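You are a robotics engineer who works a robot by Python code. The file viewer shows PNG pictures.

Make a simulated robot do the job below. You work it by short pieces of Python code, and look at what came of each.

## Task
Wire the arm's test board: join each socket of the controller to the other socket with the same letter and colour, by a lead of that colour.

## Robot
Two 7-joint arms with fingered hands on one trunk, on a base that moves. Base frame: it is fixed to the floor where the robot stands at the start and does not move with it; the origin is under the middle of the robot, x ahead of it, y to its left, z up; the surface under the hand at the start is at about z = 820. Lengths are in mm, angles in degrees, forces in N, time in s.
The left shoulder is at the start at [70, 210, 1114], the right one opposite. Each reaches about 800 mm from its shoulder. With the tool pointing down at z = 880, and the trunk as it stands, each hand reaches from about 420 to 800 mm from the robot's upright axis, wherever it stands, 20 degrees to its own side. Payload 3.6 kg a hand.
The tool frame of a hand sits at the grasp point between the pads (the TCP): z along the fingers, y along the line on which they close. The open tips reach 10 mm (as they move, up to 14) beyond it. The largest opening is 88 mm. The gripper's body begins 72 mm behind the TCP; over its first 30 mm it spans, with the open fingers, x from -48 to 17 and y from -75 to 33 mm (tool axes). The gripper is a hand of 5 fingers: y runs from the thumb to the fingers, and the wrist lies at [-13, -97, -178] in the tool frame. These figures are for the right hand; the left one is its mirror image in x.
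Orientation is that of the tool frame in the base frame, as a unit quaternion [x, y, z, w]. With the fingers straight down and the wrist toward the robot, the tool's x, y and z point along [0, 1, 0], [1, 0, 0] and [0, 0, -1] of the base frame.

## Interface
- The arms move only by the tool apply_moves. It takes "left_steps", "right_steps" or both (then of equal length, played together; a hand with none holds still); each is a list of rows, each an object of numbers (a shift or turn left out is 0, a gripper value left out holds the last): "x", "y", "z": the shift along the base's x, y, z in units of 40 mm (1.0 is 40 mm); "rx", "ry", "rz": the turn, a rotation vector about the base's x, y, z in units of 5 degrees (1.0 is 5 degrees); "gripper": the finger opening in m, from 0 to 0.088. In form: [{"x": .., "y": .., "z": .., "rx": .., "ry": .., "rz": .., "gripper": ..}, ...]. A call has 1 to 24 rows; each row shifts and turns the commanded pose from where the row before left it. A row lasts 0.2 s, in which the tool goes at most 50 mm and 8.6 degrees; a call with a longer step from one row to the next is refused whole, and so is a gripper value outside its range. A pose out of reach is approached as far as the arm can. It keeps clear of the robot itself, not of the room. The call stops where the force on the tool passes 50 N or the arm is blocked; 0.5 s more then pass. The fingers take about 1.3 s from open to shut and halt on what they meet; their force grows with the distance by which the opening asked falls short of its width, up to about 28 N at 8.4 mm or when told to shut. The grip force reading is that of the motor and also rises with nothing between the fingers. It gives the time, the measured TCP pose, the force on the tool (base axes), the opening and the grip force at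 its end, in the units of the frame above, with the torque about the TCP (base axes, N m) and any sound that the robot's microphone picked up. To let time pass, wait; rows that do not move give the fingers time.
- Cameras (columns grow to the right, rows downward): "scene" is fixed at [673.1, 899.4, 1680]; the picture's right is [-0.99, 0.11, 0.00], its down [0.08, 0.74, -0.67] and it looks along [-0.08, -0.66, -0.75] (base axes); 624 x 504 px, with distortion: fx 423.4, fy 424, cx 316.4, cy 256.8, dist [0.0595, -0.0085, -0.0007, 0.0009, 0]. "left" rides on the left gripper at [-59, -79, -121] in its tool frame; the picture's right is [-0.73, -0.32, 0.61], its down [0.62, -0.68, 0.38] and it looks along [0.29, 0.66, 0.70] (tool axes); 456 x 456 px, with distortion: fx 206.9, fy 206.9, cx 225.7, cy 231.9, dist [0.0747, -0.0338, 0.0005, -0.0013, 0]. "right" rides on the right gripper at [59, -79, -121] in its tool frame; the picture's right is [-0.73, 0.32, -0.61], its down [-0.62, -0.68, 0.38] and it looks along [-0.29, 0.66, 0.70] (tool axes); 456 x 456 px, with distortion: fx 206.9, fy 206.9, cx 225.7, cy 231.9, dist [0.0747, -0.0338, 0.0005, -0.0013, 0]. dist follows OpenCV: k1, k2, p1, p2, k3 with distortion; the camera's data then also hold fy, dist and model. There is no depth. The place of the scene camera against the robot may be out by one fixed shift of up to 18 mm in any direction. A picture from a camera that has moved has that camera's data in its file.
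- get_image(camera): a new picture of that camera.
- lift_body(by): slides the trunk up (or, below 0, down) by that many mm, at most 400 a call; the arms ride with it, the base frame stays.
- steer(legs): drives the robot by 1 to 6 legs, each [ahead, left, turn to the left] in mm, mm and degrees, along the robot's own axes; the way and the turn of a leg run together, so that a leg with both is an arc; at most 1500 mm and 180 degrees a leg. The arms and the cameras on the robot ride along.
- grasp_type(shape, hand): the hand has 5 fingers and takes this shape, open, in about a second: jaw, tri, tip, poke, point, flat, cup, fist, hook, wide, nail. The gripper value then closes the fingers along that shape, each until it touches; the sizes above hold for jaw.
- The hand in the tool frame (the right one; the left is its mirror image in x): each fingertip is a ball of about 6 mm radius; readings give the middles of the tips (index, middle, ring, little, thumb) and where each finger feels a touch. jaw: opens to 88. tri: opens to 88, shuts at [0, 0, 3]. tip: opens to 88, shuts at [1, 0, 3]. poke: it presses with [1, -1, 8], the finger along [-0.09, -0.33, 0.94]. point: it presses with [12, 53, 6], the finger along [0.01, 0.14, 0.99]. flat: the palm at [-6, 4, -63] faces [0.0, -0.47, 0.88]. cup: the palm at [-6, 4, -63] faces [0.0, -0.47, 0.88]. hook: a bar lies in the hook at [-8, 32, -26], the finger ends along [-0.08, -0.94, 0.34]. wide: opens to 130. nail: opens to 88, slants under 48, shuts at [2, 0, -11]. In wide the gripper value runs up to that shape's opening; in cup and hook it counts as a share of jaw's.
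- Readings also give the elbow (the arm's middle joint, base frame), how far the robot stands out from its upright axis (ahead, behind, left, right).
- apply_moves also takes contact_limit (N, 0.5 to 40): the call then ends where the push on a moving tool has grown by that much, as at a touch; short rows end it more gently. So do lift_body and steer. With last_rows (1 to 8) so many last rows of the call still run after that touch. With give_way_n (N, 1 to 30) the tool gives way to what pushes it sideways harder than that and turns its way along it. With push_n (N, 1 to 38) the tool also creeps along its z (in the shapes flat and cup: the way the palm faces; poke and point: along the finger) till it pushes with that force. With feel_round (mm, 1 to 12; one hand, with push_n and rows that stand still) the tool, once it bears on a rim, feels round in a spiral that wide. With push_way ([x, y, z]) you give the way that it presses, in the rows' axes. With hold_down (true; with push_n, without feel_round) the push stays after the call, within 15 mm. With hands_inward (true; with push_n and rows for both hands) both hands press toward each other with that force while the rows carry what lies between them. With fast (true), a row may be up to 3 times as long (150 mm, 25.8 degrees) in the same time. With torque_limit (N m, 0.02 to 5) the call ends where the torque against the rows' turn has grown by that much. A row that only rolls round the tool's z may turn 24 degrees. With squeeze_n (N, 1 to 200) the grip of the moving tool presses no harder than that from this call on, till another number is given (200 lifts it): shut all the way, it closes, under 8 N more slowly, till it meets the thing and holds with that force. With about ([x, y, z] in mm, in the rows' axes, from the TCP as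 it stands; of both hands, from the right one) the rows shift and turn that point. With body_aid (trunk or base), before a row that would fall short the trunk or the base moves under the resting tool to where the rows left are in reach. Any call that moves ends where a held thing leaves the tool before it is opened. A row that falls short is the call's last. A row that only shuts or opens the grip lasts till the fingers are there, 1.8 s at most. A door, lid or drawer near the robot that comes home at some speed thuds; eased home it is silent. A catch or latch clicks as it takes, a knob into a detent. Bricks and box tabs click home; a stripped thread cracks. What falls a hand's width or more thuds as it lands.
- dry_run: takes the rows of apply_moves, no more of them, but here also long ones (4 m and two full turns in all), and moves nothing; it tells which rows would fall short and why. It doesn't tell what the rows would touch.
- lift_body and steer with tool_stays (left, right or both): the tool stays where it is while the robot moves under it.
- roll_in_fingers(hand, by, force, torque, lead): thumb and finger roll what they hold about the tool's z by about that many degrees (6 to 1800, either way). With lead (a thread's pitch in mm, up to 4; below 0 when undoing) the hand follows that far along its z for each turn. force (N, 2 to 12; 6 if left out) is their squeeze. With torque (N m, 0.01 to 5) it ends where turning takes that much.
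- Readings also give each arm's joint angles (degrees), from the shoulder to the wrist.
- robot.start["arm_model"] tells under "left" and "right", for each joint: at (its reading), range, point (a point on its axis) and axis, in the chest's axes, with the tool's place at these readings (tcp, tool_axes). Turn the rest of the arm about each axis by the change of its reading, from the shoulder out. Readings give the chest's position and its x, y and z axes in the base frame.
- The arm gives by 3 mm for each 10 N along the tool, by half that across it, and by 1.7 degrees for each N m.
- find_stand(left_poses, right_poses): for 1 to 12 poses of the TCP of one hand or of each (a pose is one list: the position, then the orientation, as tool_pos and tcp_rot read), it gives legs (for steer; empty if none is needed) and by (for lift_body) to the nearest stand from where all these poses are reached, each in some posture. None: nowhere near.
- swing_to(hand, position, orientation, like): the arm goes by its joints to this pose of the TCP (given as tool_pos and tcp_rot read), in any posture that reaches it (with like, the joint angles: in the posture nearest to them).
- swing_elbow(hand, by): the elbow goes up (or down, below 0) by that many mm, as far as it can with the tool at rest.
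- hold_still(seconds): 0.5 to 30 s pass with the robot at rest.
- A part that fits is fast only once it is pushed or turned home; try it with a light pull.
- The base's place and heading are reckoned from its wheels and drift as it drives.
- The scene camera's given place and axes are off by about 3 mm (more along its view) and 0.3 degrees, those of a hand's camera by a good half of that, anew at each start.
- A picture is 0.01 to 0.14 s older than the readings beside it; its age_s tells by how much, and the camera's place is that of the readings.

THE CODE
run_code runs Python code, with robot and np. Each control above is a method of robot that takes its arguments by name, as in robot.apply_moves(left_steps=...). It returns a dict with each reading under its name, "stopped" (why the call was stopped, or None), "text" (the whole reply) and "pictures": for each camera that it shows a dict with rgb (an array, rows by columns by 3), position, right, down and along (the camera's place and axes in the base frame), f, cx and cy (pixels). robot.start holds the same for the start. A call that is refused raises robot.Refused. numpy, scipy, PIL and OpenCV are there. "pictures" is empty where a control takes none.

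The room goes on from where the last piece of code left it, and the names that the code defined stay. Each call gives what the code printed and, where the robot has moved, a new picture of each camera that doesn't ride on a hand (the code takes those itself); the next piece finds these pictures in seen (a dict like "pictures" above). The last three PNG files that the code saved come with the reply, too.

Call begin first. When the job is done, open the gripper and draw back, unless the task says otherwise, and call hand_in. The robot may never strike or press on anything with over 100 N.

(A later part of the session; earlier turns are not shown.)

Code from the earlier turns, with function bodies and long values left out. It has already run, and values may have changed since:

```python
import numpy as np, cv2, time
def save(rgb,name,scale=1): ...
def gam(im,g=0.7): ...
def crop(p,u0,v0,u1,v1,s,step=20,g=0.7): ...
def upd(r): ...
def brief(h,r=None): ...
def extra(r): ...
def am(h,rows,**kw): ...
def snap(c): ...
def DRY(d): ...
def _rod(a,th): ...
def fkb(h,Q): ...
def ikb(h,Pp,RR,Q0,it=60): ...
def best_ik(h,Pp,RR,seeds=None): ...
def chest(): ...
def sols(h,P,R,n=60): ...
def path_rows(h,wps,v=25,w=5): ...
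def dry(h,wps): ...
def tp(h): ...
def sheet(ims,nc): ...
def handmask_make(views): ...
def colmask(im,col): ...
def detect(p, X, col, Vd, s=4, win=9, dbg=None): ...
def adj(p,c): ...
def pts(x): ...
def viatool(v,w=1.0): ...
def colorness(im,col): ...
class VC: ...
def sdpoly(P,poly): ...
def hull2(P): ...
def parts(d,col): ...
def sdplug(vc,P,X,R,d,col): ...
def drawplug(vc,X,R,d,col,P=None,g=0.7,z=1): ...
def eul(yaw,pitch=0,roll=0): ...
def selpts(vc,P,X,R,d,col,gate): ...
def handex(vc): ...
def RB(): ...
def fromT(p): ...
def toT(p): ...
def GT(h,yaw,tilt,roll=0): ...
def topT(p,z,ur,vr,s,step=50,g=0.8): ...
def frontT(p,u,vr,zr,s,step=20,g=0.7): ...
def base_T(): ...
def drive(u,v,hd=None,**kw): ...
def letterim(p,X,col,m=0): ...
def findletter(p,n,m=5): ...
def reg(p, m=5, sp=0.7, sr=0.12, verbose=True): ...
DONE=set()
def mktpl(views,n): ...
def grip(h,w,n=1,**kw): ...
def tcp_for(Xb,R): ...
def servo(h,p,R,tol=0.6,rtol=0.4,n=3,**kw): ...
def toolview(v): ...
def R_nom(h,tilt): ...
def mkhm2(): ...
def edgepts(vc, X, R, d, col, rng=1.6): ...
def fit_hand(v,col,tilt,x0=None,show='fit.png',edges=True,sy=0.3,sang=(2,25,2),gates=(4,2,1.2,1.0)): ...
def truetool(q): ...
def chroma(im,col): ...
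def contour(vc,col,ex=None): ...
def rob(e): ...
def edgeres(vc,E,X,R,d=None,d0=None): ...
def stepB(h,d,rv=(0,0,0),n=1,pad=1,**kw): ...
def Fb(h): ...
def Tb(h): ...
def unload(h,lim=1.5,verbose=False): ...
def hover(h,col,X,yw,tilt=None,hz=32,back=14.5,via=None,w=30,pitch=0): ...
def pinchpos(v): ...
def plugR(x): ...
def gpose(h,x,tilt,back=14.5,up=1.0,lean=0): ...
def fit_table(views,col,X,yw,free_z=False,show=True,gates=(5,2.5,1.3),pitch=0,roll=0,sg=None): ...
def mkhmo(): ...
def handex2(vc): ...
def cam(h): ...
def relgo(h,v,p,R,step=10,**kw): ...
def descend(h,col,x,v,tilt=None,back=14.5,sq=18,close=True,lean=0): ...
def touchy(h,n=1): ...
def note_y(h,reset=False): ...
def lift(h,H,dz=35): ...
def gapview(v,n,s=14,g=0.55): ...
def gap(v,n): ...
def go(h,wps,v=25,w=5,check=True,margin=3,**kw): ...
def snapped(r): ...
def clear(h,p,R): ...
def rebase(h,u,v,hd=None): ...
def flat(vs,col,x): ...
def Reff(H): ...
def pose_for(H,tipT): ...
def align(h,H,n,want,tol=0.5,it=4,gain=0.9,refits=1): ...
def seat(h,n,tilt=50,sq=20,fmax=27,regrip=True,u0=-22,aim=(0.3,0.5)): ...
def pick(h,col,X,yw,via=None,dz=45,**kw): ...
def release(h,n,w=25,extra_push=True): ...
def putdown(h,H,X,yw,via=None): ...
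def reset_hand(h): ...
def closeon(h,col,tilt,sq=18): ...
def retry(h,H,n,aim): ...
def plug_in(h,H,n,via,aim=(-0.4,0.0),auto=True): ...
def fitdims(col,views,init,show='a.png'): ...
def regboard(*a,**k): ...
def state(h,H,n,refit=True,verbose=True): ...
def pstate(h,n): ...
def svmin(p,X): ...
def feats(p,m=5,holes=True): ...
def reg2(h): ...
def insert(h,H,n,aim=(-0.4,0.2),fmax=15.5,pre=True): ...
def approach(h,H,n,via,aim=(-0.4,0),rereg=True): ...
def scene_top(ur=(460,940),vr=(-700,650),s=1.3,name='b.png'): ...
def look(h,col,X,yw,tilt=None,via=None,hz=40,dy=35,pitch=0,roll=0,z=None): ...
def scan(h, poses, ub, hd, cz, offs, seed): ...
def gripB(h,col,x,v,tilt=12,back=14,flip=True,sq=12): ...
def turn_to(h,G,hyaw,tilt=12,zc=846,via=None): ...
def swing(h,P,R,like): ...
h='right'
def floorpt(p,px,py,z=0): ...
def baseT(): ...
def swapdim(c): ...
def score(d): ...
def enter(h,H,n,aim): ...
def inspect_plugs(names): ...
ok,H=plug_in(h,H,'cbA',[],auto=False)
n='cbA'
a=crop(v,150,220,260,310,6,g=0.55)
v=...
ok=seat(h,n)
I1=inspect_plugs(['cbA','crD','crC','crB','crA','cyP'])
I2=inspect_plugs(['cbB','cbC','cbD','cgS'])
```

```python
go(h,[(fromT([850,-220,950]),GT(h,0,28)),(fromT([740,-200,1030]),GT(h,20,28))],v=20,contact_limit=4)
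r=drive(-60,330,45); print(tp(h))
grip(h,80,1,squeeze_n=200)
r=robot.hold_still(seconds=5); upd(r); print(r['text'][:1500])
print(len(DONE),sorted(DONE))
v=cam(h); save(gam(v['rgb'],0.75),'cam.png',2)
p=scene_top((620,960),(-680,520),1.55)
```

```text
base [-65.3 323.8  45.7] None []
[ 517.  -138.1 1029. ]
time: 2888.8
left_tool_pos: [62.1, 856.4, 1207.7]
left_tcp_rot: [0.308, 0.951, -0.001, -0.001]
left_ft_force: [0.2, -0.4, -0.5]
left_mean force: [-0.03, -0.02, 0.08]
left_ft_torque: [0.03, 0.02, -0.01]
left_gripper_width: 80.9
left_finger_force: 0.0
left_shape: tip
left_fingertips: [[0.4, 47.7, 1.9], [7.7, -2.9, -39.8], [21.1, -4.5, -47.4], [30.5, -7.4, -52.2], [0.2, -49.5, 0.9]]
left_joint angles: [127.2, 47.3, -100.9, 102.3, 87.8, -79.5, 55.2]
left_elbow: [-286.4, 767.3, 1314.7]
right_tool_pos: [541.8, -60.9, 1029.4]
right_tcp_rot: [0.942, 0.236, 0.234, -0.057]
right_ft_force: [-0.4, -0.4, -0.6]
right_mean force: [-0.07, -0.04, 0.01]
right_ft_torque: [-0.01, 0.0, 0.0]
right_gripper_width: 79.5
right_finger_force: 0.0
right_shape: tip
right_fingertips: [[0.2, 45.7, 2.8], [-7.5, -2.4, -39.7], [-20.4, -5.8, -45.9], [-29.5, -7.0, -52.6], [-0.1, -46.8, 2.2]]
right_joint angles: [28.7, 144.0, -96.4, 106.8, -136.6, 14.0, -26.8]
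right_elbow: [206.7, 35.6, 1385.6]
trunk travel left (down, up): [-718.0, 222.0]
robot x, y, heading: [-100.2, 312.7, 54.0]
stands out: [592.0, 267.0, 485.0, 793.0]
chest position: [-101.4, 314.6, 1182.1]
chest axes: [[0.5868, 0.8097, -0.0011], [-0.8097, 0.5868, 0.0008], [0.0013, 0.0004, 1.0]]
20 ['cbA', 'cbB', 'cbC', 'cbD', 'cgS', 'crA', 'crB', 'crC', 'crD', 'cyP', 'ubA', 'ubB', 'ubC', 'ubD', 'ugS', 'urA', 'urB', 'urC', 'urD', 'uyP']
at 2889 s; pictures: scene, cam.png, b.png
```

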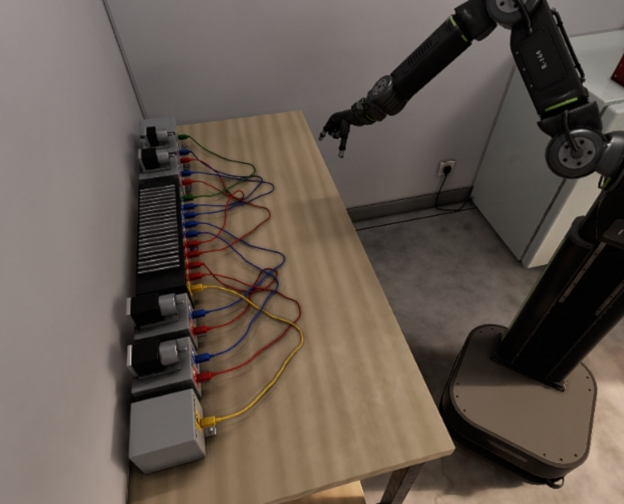

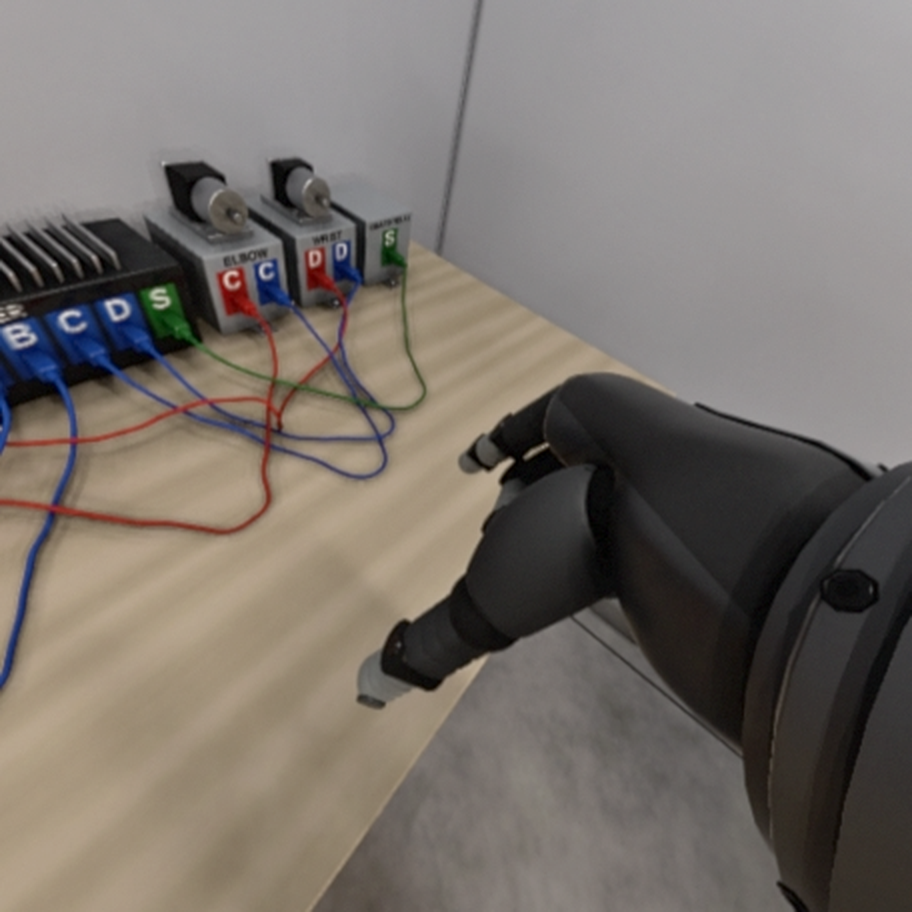

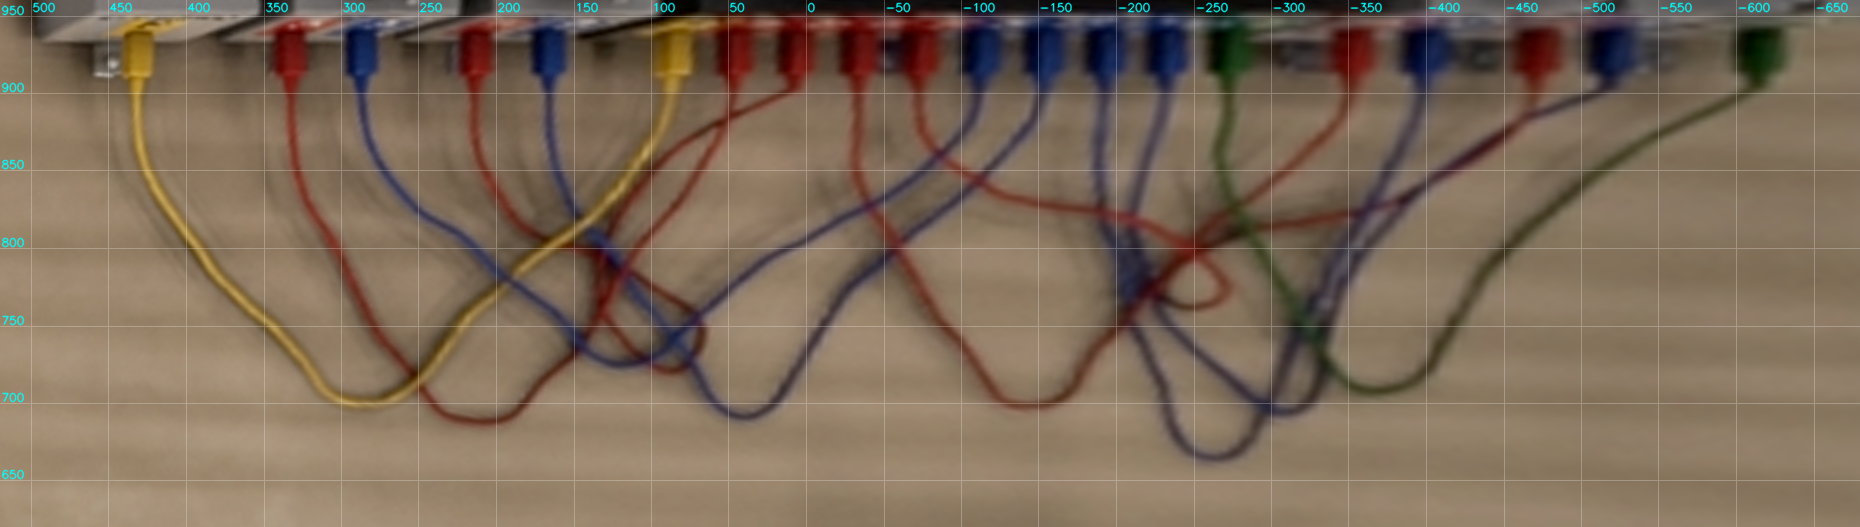

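Request:
hand_in()

```text
Handed in.
```

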